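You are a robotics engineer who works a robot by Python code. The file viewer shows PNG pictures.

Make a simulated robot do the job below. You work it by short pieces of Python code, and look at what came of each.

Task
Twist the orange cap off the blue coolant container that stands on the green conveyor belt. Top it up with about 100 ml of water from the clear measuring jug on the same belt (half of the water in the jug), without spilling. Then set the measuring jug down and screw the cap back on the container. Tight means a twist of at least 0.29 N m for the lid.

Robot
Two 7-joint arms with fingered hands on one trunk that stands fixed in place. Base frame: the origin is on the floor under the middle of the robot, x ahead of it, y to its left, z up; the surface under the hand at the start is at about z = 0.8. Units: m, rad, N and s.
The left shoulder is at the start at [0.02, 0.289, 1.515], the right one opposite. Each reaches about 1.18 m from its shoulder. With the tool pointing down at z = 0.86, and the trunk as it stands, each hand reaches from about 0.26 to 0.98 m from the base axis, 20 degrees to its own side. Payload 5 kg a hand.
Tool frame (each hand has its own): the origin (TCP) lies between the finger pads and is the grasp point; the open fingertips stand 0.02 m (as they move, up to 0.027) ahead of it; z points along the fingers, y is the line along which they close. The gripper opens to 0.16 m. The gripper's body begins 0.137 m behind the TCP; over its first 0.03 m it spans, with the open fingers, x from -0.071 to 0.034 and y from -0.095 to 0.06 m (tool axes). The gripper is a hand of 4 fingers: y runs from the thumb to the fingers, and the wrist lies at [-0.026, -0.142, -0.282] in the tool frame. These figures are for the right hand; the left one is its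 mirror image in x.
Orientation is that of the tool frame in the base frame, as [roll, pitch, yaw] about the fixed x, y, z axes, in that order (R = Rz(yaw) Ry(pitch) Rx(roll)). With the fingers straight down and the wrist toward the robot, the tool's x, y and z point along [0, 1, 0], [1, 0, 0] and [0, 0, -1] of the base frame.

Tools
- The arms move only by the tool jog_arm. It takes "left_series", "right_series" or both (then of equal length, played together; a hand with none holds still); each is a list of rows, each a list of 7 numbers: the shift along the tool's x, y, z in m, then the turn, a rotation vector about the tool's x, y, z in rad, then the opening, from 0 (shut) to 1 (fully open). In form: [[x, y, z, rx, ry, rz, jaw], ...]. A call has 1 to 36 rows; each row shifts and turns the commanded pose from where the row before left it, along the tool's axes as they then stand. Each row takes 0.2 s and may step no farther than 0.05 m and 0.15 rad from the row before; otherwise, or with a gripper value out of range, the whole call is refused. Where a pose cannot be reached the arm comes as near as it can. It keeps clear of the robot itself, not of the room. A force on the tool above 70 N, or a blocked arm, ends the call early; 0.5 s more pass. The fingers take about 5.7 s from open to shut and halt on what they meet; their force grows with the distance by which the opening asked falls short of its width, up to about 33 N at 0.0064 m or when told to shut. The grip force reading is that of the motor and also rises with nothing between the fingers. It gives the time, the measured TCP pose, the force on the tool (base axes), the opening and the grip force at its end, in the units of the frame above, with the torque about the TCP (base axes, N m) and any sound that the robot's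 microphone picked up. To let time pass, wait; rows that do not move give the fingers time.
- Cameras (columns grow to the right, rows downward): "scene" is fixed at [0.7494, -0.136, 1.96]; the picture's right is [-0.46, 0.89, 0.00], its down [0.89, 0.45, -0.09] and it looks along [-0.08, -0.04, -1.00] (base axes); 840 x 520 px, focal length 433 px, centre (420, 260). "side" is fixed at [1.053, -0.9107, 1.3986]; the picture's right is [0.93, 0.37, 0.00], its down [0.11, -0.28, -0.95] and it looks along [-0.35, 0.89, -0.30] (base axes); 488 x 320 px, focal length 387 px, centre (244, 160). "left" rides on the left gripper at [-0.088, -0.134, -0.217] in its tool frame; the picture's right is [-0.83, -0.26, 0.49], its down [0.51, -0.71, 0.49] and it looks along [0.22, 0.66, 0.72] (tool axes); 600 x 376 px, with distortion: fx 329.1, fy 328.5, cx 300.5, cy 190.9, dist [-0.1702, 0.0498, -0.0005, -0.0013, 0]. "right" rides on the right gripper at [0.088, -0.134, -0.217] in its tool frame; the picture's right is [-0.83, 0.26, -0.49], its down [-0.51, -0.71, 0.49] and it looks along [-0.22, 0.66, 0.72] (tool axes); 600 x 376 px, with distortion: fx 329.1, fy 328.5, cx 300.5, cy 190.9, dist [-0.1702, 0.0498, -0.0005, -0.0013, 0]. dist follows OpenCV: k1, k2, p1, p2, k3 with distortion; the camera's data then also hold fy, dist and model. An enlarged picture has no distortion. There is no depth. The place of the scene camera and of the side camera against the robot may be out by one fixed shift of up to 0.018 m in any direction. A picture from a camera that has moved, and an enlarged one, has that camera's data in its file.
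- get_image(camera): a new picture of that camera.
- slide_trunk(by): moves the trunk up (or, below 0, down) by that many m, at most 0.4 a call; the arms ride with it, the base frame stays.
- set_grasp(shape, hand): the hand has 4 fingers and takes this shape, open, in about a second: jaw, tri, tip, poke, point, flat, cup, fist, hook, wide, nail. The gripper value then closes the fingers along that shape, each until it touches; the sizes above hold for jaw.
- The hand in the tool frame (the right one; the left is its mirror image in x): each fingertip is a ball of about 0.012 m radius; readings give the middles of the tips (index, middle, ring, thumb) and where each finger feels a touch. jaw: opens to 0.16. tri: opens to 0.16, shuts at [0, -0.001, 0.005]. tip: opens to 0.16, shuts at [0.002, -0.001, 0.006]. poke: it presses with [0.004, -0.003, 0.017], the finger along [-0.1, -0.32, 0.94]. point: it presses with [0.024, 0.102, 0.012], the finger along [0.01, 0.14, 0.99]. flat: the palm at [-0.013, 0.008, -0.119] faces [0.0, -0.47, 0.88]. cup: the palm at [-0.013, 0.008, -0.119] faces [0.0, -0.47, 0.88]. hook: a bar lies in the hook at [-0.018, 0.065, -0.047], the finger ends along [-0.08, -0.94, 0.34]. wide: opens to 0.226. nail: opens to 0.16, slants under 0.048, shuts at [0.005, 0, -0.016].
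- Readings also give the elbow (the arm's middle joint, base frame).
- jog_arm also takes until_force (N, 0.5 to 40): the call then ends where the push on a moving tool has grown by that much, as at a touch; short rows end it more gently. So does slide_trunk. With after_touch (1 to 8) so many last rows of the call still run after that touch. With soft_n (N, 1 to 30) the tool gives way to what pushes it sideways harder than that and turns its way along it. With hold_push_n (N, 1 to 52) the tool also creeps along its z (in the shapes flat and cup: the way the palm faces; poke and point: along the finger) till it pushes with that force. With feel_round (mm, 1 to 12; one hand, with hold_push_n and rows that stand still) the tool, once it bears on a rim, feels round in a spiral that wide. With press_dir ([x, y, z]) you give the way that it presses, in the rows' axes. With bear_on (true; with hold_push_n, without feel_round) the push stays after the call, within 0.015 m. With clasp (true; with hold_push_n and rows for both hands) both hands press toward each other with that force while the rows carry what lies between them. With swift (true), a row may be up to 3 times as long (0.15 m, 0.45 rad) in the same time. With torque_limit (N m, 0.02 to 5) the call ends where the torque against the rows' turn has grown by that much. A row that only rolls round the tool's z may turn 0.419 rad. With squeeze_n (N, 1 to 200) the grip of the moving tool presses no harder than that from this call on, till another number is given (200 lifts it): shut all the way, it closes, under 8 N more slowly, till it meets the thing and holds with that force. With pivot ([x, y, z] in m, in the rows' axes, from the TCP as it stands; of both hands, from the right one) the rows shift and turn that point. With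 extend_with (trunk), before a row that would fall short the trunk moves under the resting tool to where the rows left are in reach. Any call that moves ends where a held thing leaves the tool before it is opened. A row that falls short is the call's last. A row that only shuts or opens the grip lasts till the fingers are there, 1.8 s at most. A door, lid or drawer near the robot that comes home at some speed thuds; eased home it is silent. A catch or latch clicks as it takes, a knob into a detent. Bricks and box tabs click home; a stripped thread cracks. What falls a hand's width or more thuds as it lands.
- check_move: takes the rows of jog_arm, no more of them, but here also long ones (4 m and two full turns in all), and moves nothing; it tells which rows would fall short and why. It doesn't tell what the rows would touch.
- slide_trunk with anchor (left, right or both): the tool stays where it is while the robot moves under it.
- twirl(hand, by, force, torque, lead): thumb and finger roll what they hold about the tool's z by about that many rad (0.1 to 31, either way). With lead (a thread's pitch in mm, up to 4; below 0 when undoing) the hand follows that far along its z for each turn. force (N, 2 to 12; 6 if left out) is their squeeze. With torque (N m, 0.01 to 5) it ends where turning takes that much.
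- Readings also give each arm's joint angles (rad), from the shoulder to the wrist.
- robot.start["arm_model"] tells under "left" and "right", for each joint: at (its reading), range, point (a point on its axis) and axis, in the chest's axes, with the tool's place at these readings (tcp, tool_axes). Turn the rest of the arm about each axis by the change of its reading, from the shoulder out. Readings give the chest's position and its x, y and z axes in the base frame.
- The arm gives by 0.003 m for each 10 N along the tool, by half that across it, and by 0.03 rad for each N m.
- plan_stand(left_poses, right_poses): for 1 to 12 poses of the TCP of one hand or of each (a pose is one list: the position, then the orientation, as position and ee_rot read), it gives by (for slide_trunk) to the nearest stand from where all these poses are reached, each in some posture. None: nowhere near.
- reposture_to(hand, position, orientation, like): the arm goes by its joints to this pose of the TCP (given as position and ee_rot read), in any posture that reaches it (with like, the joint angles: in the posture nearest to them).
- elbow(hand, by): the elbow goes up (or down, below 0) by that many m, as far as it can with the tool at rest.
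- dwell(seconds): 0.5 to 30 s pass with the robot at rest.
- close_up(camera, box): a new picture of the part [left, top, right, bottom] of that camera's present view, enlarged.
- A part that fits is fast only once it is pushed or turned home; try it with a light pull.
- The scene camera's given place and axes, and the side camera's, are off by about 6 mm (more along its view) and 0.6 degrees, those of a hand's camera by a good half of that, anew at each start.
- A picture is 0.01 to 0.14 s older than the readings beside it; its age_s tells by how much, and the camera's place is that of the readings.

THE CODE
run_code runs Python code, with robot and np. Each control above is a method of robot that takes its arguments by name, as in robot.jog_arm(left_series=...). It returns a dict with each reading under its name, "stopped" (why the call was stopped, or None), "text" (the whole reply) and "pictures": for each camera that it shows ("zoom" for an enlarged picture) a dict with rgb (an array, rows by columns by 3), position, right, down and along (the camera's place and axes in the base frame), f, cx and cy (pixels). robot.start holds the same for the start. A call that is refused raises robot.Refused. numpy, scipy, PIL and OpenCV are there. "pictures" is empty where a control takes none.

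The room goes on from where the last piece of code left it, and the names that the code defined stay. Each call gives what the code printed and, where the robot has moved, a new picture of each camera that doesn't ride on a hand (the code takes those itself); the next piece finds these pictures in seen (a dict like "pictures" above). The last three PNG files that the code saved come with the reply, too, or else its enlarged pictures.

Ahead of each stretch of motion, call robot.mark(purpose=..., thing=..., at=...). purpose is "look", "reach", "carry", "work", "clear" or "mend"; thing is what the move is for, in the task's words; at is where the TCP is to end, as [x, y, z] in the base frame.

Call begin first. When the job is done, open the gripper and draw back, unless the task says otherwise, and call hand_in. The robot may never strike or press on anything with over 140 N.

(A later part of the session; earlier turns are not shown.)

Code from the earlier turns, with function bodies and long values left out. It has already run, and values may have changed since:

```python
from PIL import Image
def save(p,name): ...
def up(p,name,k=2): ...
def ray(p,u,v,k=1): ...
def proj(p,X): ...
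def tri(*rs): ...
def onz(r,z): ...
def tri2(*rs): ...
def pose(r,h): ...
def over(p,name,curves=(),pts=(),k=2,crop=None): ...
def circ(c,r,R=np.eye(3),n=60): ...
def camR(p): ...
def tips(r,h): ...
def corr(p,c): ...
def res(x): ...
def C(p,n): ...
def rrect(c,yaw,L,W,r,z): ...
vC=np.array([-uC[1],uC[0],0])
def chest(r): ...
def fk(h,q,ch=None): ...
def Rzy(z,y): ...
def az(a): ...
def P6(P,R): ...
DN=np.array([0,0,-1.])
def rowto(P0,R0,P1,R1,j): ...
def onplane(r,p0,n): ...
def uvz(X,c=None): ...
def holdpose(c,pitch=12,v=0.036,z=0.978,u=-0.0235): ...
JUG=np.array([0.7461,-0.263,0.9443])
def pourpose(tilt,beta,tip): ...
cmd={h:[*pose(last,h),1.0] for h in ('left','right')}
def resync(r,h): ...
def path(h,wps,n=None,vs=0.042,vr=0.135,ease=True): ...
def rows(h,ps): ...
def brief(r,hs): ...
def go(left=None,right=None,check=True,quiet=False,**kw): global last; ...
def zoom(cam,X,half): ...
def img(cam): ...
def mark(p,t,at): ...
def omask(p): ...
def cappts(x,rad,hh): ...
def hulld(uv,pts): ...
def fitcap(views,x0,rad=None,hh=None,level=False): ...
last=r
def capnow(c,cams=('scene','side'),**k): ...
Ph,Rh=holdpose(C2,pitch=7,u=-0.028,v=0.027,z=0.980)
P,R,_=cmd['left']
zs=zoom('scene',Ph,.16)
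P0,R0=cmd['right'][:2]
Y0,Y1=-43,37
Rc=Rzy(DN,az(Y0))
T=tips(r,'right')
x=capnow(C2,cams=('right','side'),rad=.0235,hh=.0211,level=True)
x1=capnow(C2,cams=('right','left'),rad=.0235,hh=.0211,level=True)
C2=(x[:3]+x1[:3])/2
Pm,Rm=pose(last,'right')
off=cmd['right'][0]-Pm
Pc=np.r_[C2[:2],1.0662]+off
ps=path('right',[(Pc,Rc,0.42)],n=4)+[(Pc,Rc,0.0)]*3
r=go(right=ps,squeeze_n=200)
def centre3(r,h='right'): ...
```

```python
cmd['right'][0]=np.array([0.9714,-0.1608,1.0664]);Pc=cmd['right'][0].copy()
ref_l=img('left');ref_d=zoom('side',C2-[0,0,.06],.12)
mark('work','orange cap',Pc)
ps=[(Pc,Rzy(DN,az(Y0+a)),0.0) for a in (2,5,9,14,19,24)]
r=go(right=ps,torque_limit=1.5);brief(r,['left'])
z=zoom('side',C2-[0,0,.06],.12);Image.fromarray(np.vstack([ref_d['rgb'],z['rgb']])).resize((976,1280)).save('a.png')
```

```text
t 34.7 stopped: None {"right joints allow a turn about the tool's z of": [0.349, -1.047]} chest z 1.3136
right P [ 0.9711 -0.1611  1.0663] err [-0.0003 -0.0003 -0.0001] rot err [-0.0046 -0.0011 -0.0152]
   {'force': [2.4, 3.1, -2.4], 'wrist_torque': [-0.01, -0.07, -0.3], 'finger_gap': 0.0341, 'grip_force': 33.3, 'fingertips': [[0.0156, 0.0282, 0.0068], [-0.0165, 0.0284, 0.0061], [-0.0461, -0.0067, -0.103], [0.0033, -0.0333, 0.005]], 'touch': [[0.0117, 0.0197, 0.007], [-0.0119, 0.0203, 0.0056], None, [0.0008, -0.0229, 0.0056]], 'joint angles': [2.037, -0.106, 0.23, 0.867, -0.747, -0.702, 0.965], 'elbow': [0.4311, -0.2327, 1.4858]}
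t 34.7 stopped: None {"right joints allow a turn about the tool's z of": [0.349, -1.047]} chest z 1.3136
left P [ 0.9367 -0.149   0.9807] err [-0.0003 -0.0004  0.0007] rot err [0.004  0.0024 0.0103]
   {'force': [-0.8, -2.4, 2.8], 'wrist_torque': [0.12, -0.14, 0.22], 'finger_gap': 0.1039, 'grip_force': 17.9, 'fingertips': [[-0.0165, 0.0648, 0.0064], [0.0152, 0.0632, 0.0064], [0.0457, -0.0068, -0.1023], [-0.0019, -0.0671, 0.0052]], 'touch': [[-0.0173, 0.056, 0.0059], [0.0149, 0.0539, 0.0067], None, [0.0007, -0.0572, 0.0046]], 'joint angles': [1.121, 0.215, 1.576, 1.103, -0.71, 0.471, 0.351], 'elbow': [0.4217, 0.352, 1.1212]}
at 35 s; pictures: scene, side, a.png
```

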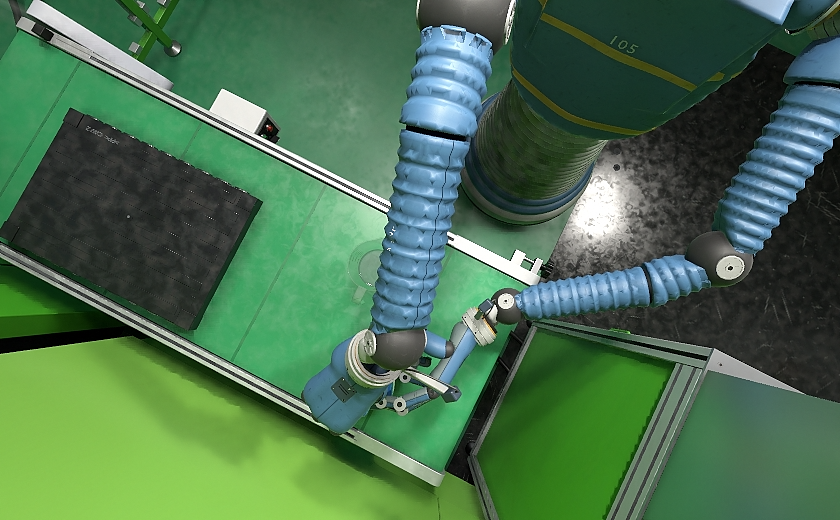

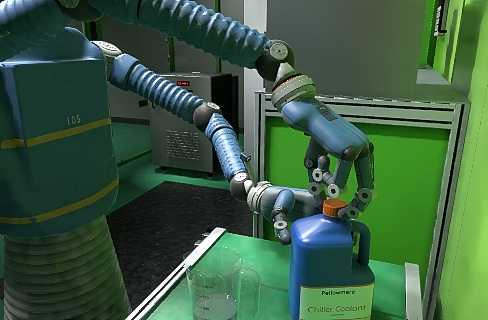

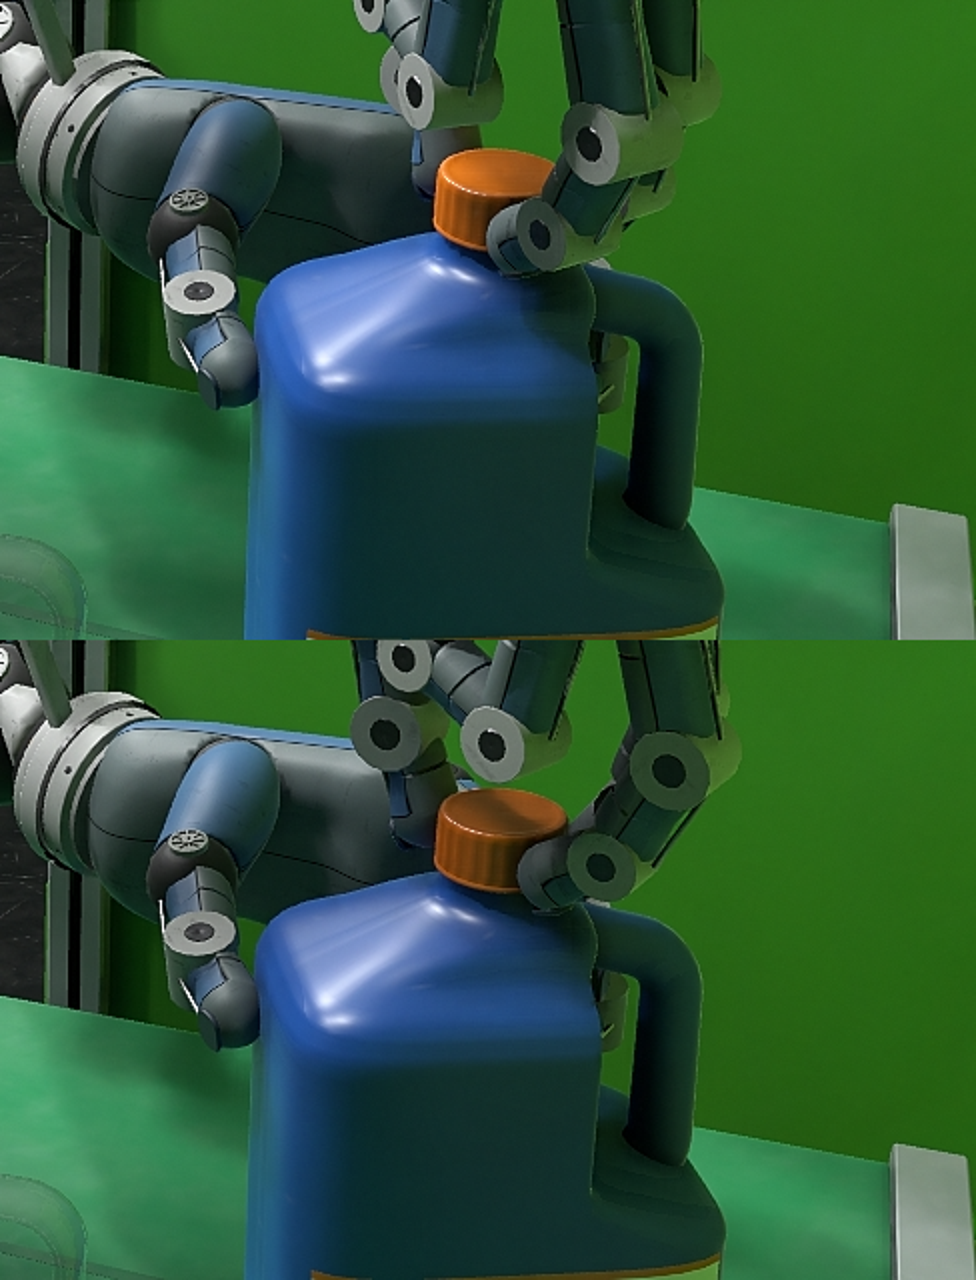

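```python
snaps=[zoom('side',C2-[0,0,.012],.035)]
def strip(ps,name,cols=2):
    ims=[p['rgb'] for p in ps]
    while len(ims)%cols: ims.append(np.zeros_like(ims[0]))
    a=np.vstack([np.hstack(ims[i:i+cols]) for i in range(0,len(ims),cols)]);k=1500/a.shape[1]
    Image.fromarray(a).resize((1500,int(a.shape[0]*k)),Image.LANCZOS).save(name)
ps=[(Pc+[0,0,0.001*(a-24)/56],Rzy(DN,az(Y0+a)),0.0) for a in (28,36,45,54,63,71,77,80)]
r=go(right=ps,torque_limit=1.2);brief(r,['left'])
snaps.append(zoom('side',C2-[0,0,.012],.035));strip(snaps,'a.png')
```

```text
t 37.0 stopped: None {"right joints allow a turn about the tool's z of": [1.396, 0.0]} chest z 1.3127
right P [ 0.9712 -0.1606  1.0665] err [-0.0002  0.0002 -0.0009] rot err [ 0.0026 -0.0001  0.0024]
   {'force': [-0.3, 2.8, -3.3], 'wrist_torque': [0.08, -0.13, -0.07], 'finger_gap': 0.034, 'grip_force': 33.2, 'fingertips': [[0.0161, 0.0274, 0.006], [-0.0152, 0.0294, 0.0059], [-0.0461, -0.0067, -0.103], [-0.0016, -0.0323, 0.0042]], 'touch': [[0.0119, 0.0195, 0.0062], [-0.0115, 0.0225, 0.0062], None, [-0.0009, -0.0226, 0.0041]], 'joint angles': [1.81, 0.211, 0.904, 0.623, -0.641, -0.827, -0.496], 'elbow': [0.4551, -0.3554, 1.3969]}
t 37.0 stopped: None {"right joints allow a turn about the tool's z of": [1.396, 0.0]} chest z 1.3127
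left P [ 0.9379 -0.1481  0.9816] err [0.0009 0.0005 0.0016] rot err [0.0047 0.0009 0.0033]
   {'force': [2.4, -1.7, 1.0], 'wrist_torque': [0.1, -0.06, 0.08], 'finger_gap': 0.1041, 'grip_force': 18.2, 'fingertips': [[-0.0157, 0.0655, 0.0057], [0.0157, 0.0645, 0.0067], [0.0457, -0.0068, -0.1023], [0.0001, -0.0668, 0.005]], 'touch': [[-0.0173, 0.056, 0.0058], [0.0149, 0.0537, 0.0073], None, [-0.0006, -0.0569, 0.005]], 'joint angles': [1.122, 0.216, 1.576, 1.105, -0.714, 0.463, 0.354], 'elbow': [0.4205, 0.3511, 1.1218]}
at 37 s; pictures: scene, side, a.png
```

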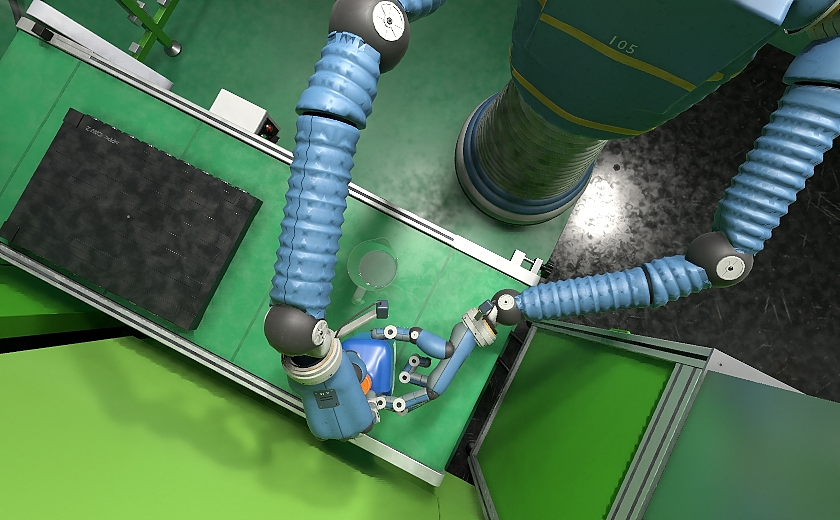

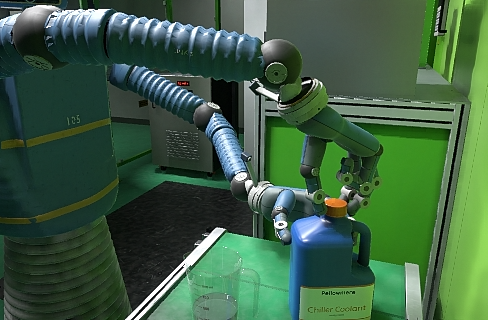

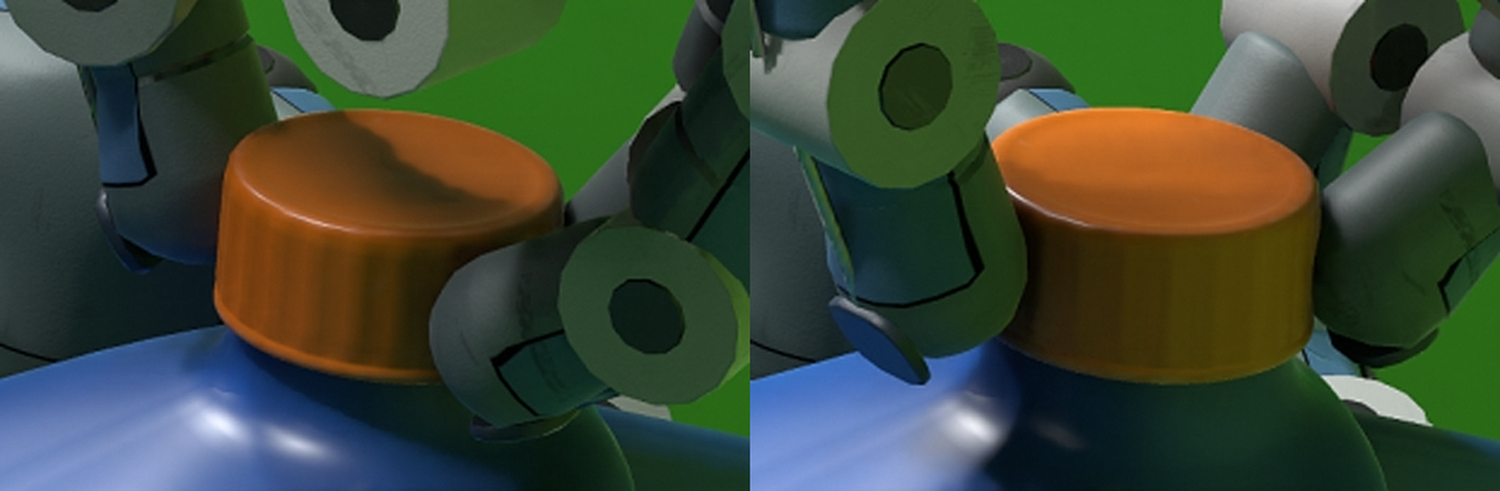

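```python
prof=np.array([.06,.2,.39,.61,.8,.94,1.0])
def unscrew(z0,dz,y0=Y0,y1=Y1):
    P,R,_=cmd['right'];a0=np.degrees(np.arctan2(R[1,1],R[0,1]));P0=np.r_[Pc[:2],z0]
    ps=[(P,R,0.34)]+[(P,Rzy(DN,az(a0+(y0-a0)*s)),0.34) for s in (.12,.36,.66,.92)]+[(P0,Rzy(DN,az(y0)),0.32)]+[(P0,Rzy(DN,az(y0)),0.0)]*2
    r=go(right=ps,squeeze_n=22,quiet=True);print('gripped',r['t'],r['right_position'],r['right_grip_force'],r['right_finger_gap'],r['right_force'],centre3(r))
    if r['stopped'] or r['right_grip_force']<12: return r
    ps=[(P0+[0,0,dz*s],Rzy(DN,az(y0+(y1-y0)*s)),0.0) for s in np.cumsum([.05]+[.1]*9+[.05])]
    r=go(right=ps+[ps[-1]]*2,torque_limit=0.8);print('left',r['left_force'],r.get('left_mean force'),r['left_wrist_torque'],r['left_finger_gap'])
    snaps.append(zoom('side',C2-[0,0,.012],.035));strip(snaps[-2:],'a.png');return r
r=unscrew(1.0668,0.0016)
```

```text
gripped 43.0 [0.9714, -0.1606, 1.0666] 22.1 0.0408 [-2.0, -0.4, 1.0] (array([ 0.9733, -0.1601]), np.float64(0.03360240728367809), array([1.0608, 1.0599, 1.0625]))
t 45.9 stopped: None {"right joints allow a turn about the tool's z of": [1.396, 0.0]} chest z 1.3116
right P [ 0.9711 -0.1621  1.0694] err [-0.0003 -0.0013  0.001 ] rot err [-0.0032  0.0009  0.0004]
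   {'force': [2.0, -1.6, -3.0], 'mean force': [1.26, -1.63, -3.39], 'wrist_torque': [0.05, -0.07, -0.11], 'finger_gap': 0.0384, 'grip_force': 21.9, 'fingertips': [[0.0148, 0.032, 0.0056], [-0.0164, 0.0294, 0.0068], [-0.0462, -0.0057, -0.1042], [-0.0005, -0.0331, 0.0044]], 'touch': [[0.0105, 0.0242, 0.006], [-0.0108, 0.0224, 0.0057], None, [0.0016, -0.0215, 0.0047]], 'joint angles': [1.819, 0.202, 0.869, 0.618, -0.6, -0.826, -0.51], 'elbow': [0.4549, -0.351, 1.4014]}
left [-0.6, 2.4, 1.3] [-0.24, 2.86, 1.97] [0.0, -0.09, 0.07] 0.1063
at 46 s; pictures: scene, side, a.png
```

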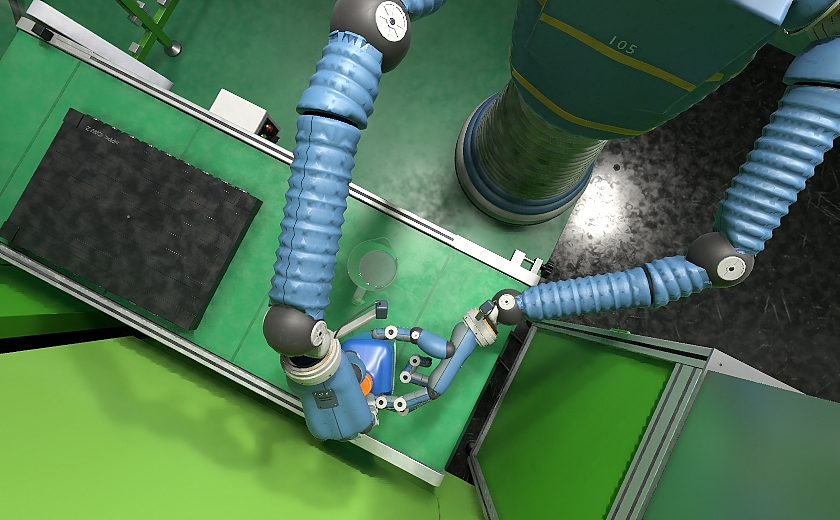

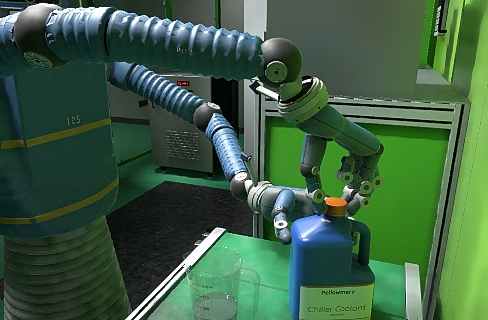

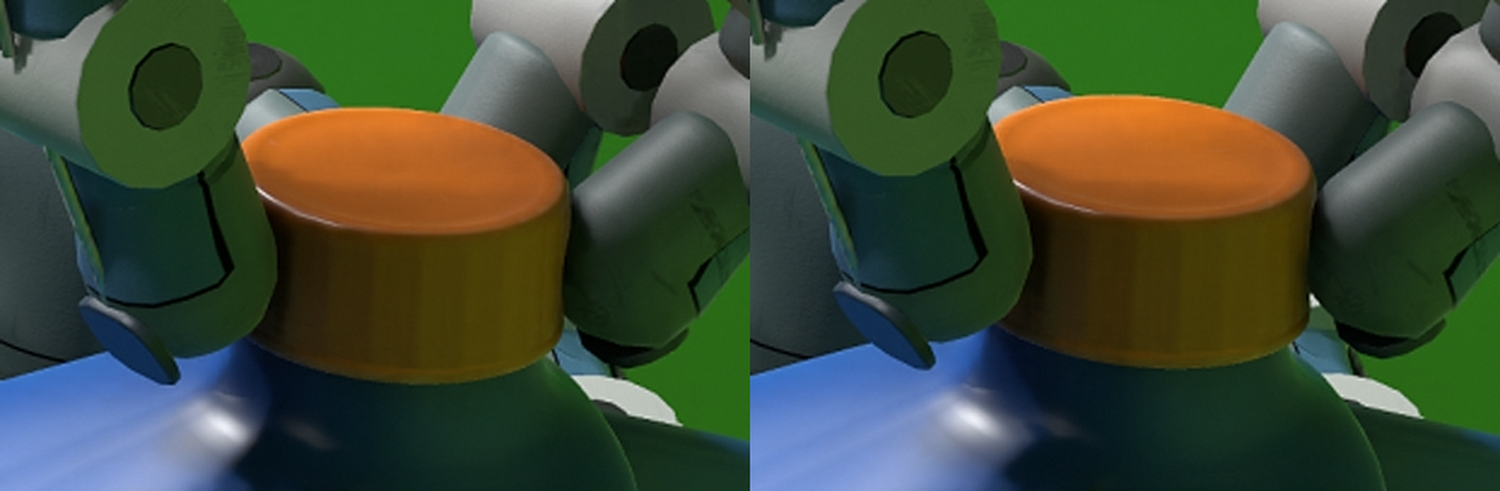

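```python
r=unscrew(1.0675,0.0016)
```

```text
gripped 50.5 [0.9715, -0.1606, 1.0685] 22.2 0.0422 [-0.3, -1.0, -0.3] (array([ 0.972, -0.16 ]), np.float64(0.03409161598300011), array([1.063 , 1.0618, 1.0646]))
t 53.6 stopped: None {"right joints allow a turn about the tool's z of": [1.396, 0.0]} chest z 1.3124
right P [ 0.971  -0.1623  1.0699] err [-0.0004 -0.0015  0.0008] rot err [-0.0006  0.0041 -0.0016]
   {'force': [1.8, -0.8, -3.3], 'mean force': [1.07, -0.31, -3.73], 'wrist_torque': [0.02, -0.14, -0.01], 'finger_gap': 0.0422, 'grip_force': 22.1, 'fingertips': [[0.015, 0.031, 0.0054], [-0.0164, 0.0294, 0.0068], [-0.0454, -0.0067, -0.1042], [0.0015, -0.0333, 0.0041]], 'touch': [[0.0099, 0.0228, 0.0061], [-0.0109, 0.0212, 0.0063], None, [0.0023, -0.0228, 0.0021]], 'joint angles': [1.812, 0.201, 0.885, 0.604, -0.614, -0.84, -0.504], 'elbow': [0.4542, -0.3504, 1.3948]}
left [0.1, 1.0, 1.4] [0.62, 1.39, 1.41] [0.04, -0.11, 0.04] 0.1047
at 54 s; pictures: scene, side, a.png
```

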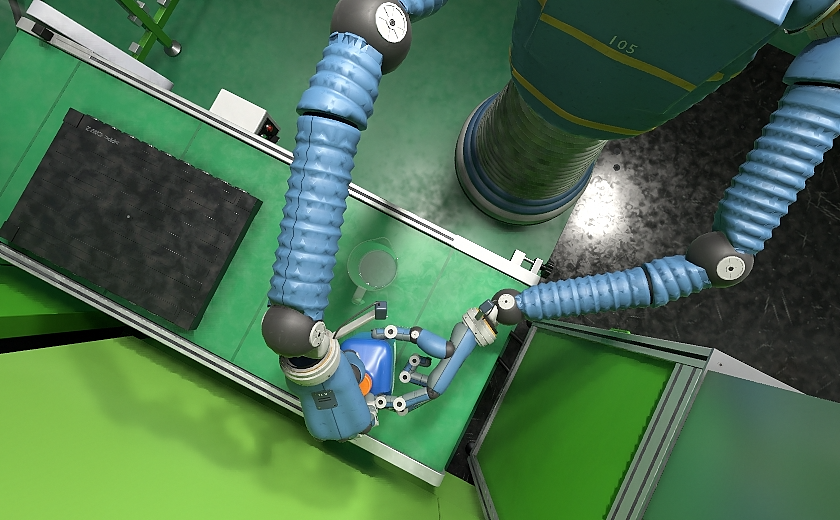

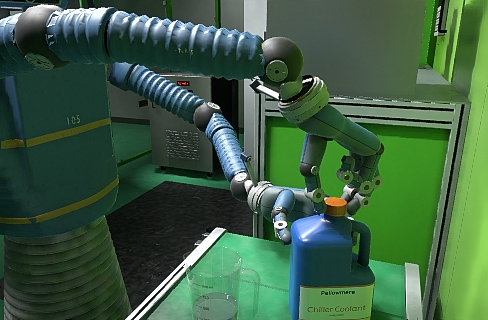

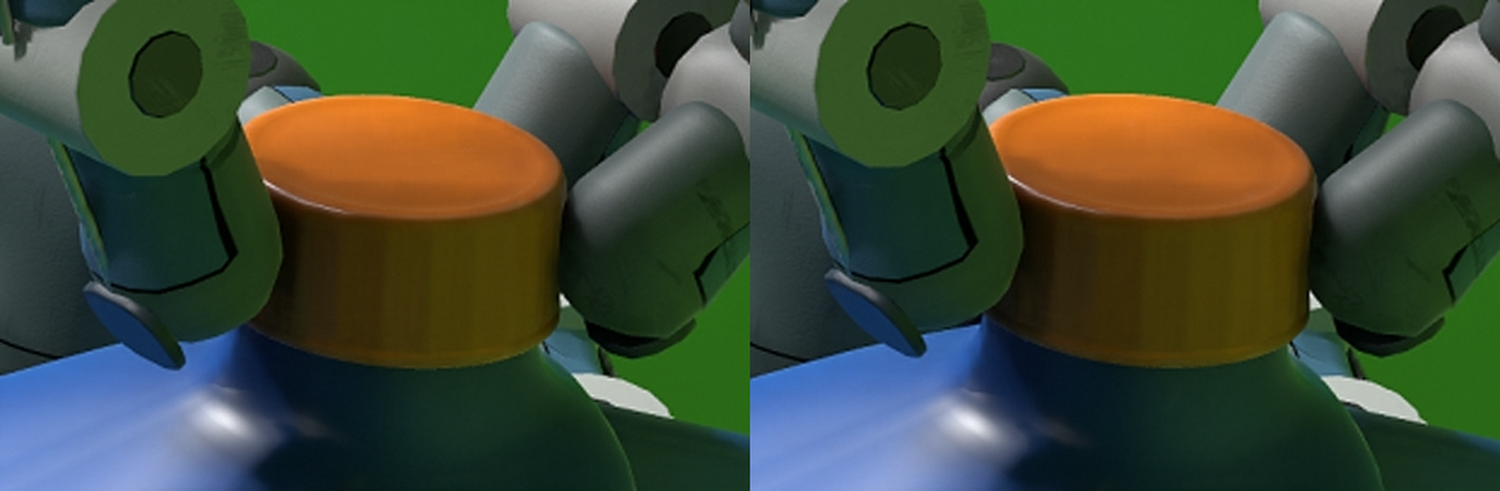

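```python
r=unscrew(1.0678,0.0016)
```

```text
gripped 59.5 [0.9719, -0.1602, 1.0698] 19.6 0.0384 [0.7, -0.9, 2.6] (array([ 0.9716, -0.1599]), np.float64(0.03366574535120272), array([1.0638, 1.064 , 1.0655]))
t 62.8 stopped: None {"right joints allow a turn about the tool's z of": [1.396, 0.0]} chest z 1.3121
right P [ 0.9713 -0.1612  1.0714] err [-0.0001 -0.0004  0.002 ] rot err [0.0016 0.0045 0.0104]
   {'force': [2.8, -0.3, -0.3], 'mean force': [1.48, -0.89, 0.48], 'wrist_torque': [-0.03, -0.04, 0.01], 'finger_gap': 0.0383, 'grip_force': 22.0, 'fingertips': [[0.0152, 0.0296, 0.0059], [-0.016, 0.0291, 0.0066], [-0.0461, -0.0067, -0.1032], [-0.0009, -0.0338, 0.0043]], 'touch': [[0.0103, 0.0218, 0.0064], [-0.0103, 0.0223, 0.0065], None, [0.0024, -0.0227, 0.0044]], 'joint angles': [1.815, 0.194, 0.862, 0.592, -0.576, -0.845, -0.531], 'elbow': [0.455, -0.3492, 1.3993]}
left [0.4, 0.6, 1.6] [0.49, 1.17, 1.95] [-0.02, -0.05, 0.02] 0.1051
at 63 s; pictures: scene, side, a.png
```

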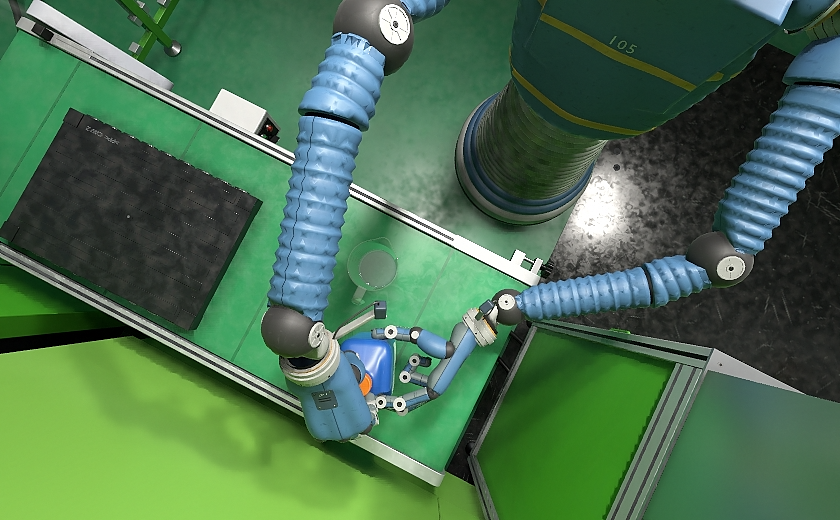

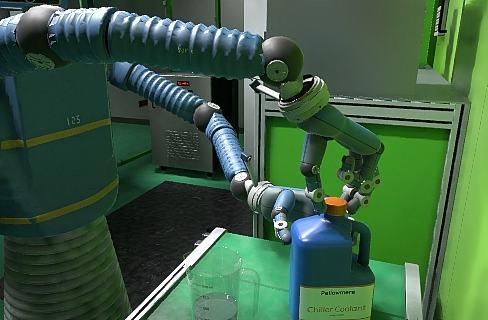

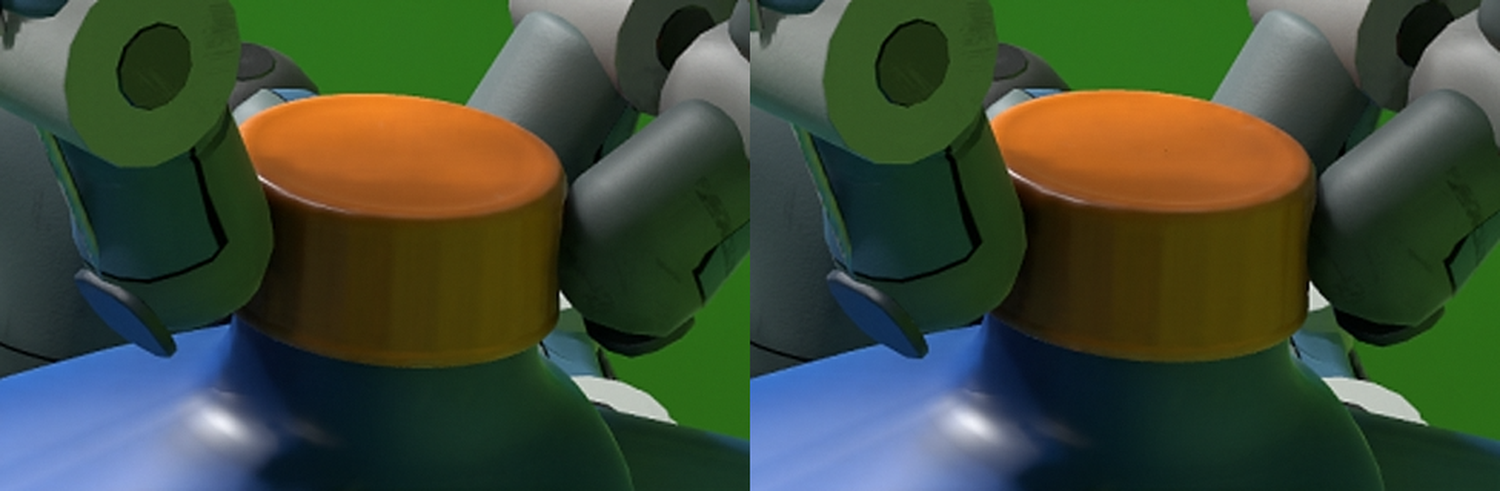

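```python
free={'r':last,'rcam':zoom('right',C2,.05),'lcam':zoom('left',C2,.05),'side':zoom('side',C2,.05)}
cmd['right'][0]=np.array([0.9714,-0.1610,1.0714]);P,R,_=cmd['right']
mark('carry','orange cap',P+[0,0,.035])
r=go(right=[(P+[0,0,z],R,0.0) for z in (.001,.003,.006,.010,.015,.020,.025,.030)],until_force=4.5);brief(r,['left'])
for n,f in (('side','a.png'),('left','b.png'),('right','c.png')): up(zoom(n,C2+[0,0,.005],.05),f)
```

```text
t 65.0 stopped: None {"right joints allow a turn about the tool's z of": [1.396, 0.0]} chest z 1.3121
right P [ 0.9723 -0.1606  1.1007] err [ 0.0009  0.0004 -0.0007] rot err [0.     0.0033 0.0074]
   {'force': [0.6, -0.4, -0.1], 'wrist_torque': [0.02, 0.03, -0.04], 'finger_gap': 0.0378, 'grip_force': 15.5, 'fingertips': [[0.0152, 0.0296, 0.0059], [-0.016, 0.0291, 0.0066], [-0.0461, -0.0067, -0.1032], [0.0004, -0.034, 0.0049]], 'touch': [[0.0113, 0.0219, 0.0054], [-0.0103, 0.0214, 0.006], None, [0.0014, -0.0235, 0.0037]], 'joint angles': [1.845, 0.183, 0.86, 0.569, -0.565, -0.887, -0.525], 'elbow': [0.4534, -0.3439, 1.409]}
t 65.0 stopped: None {"right joints allow a turn about the tool's z of": [1.396, 0.0]} chest z 1.3121
left P [ 0.9359 -0.1475  0.979 ] err [-0.0011  0.0011 -0.001 ] rot err [-0.0007  0.0053  0.0035]
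   {'force': [2.7, 0.0, 0.8], 'wrist_torque': [-0.05, 0.02, 0.01], 'finger_gap': 0.1052, 'grip_force': 17.7, 'fingertips': [[-0.0157, 0.0655, 0.0057], [0.0156, 0.065, 0.0072], [0.0457, -0.0068, -0.1023], [-0.0004, -0.0668, 0.0054]], 'touch': [[-0.0159, 0.057, 0.0058], [0.015, 0.0553, 0.0072], None, [0.0001, -0.0549, 0.0046]], 'joint angles': [1.124, 0.218, 1.576, 1.105, -0.712, 0.461, 0.361], 'elbow': [0.4208, 0.3502, 1.1249]}
at 65 s; pictures: scene, side, a.png, b.png, c.png
```

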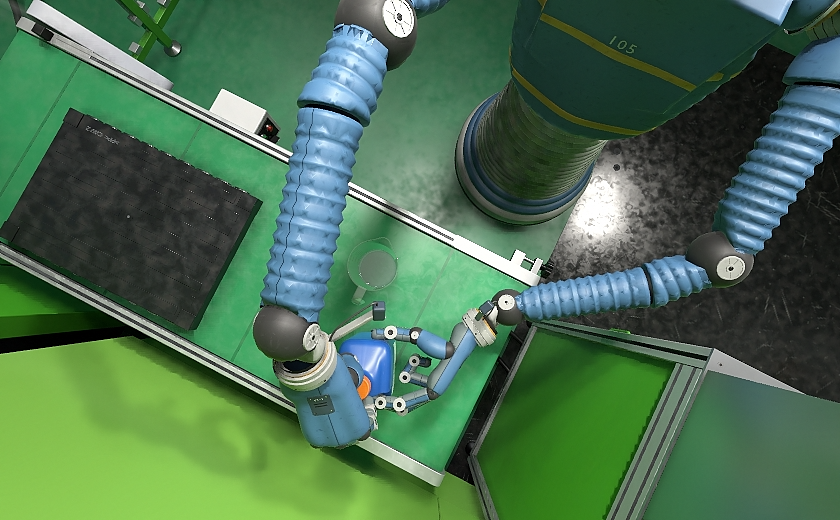

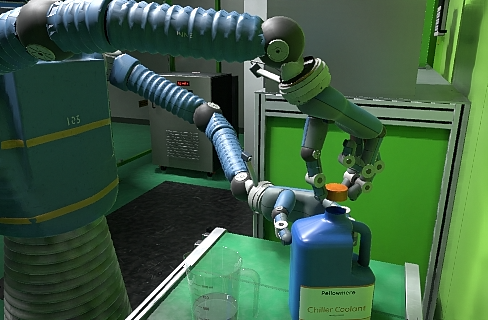

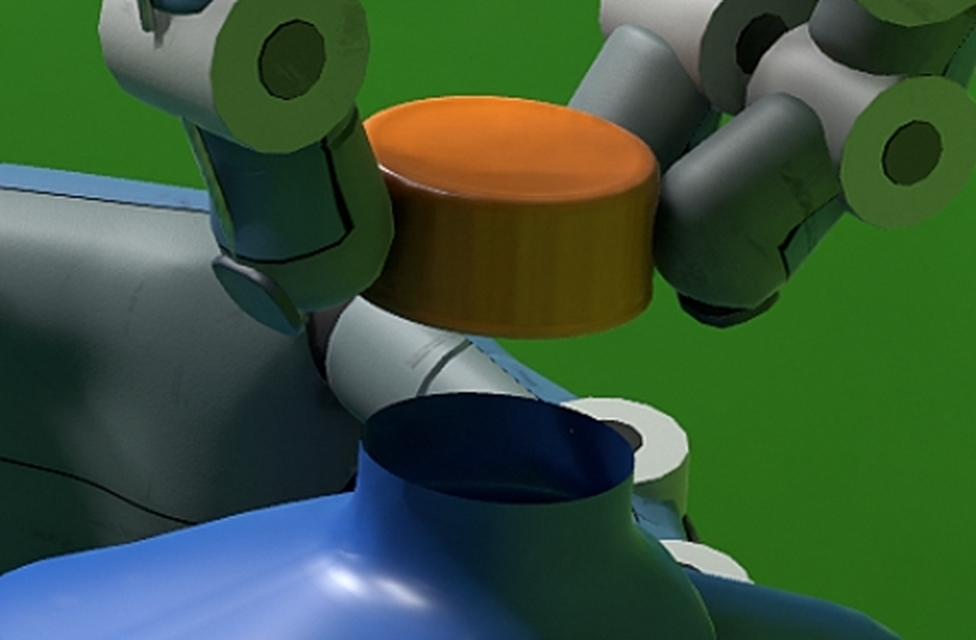

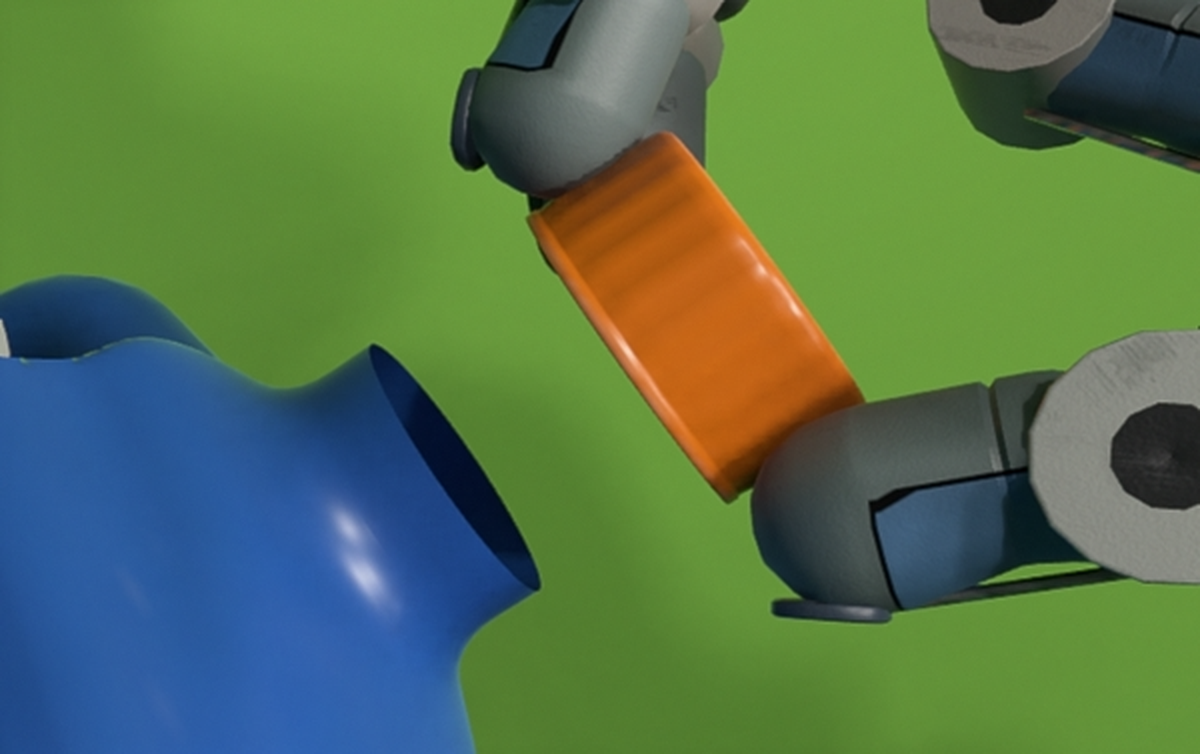

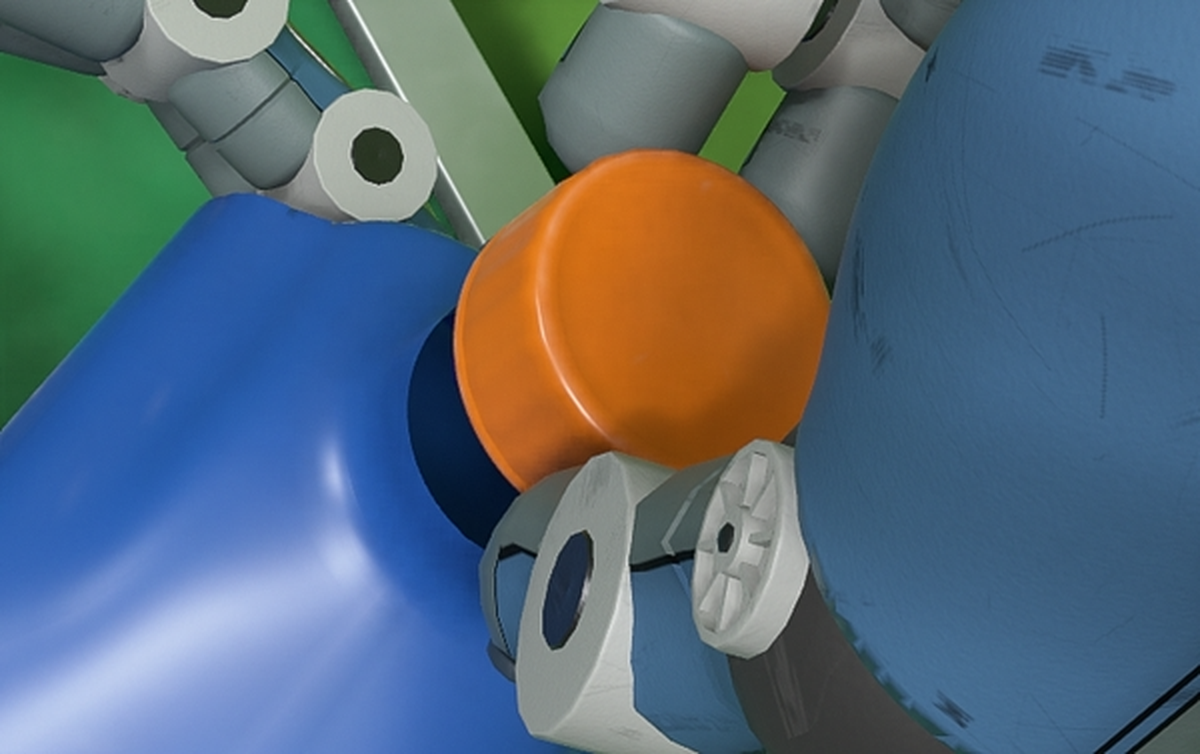

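```python
lifted={'r':last,'rcam':zoom('right',C2+[0,0,.03],.05),'lcam':zoom('left',C2+[0,0,.005],.05),'side':zoom('side',C2+[0,0,.005],.05)}
PARK=np.array([0.78,-0.52,1.15]);Rpark=cmd['right'][1].copy()
mark('carry','orange cap',PARK)
pr_=path('right',[(PARK,Rpark,0.0)]);n=len(pr_)
resync(last,'left');P,R,_=cmd['left']
pl_=[(P,R,0.85)]*5+path('left',[(P+0.06*vC+[0,0,.012],R,1.0)],n=n-5);pl_=[(a,b,1.0) for a,b,_ in pl_]
r=go(left=pl_,right=pr_)
VJ={'scene':zoom('scene',JUG-[0,0,.05],.11),'right':zoom('right',JUG-[0,0,.06],.12),'side':zoom('side',JUG-[-.01,0,.04],.11)}
up(VJ['scene'],'a.png');up(VJ['right'],'b.png');zn=zoom('scene',C2-[0,0,.03],.1);up(zn,'c.png')
```

```text
t 68.7 stopped: None {"left joints allow a turn about the tool's z of": [1.047, -0.873], "right joints allow a turn about the tool's z of": [2.967, -0.698]} chest z 1.314
left P [ 0.911  -0.0951  0.9928] err [-0.0007 -0.0025  0.0018] rot err [ 0.0008 -0.0016 -0.0001]
   {'force': [0.7, -0.2, -0.4], 'wrist_torque': [-0.01, 0.03, 0.01], 'finger_gap': 0.1586, 'grip_force': 0.1, 'fingertips': [[-0.0144, 0.0861, 0.0071], [0.0152, 0.0922, 0.0053], [0.0447, -0.0111, -0.0872], [-0.0003, -0.0927, 0.0023]], 'joint angles': [1.136, 0.37, 1.55, 1.292, -0.679, 0.496, 0.342], 'elbow': [0.409, 0.4179, 1.135]}
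right P [ 0.7799 -0.5203  1.1516] err [-0.0001 -0.0003  0.0016] rot err [-0.0004  0.0005  0.0074]
   {'force': [-0.7, 0.0, -1.1], 'wrist_torque': [-0.03, 0.01, -0.01], 'finger_gap': 0.0384, 'grip_force': 16.2, 'fingertips': [[0.0152, 0.0296, 0.0059], [-0.016, 0.0291, 0.0066], [-0.0461, -0.0067, -0.1032], [0.0003, -0.0345, 0.0042]], 'touch': [[0.0114, 0.0219, 0.0058], [-0.0104, 0.0214, 0.006], None, [0.0017, -0.023, 0.0041]], 'joint angles': [2.238, 0.941, 0.749, 1.229, -0.738, -0.932, -0.696], 'elbow': [0.2588, -0.636, 1.4729]}
at 69 s; pictures: scene, side, a.png, b.png, c.png
```

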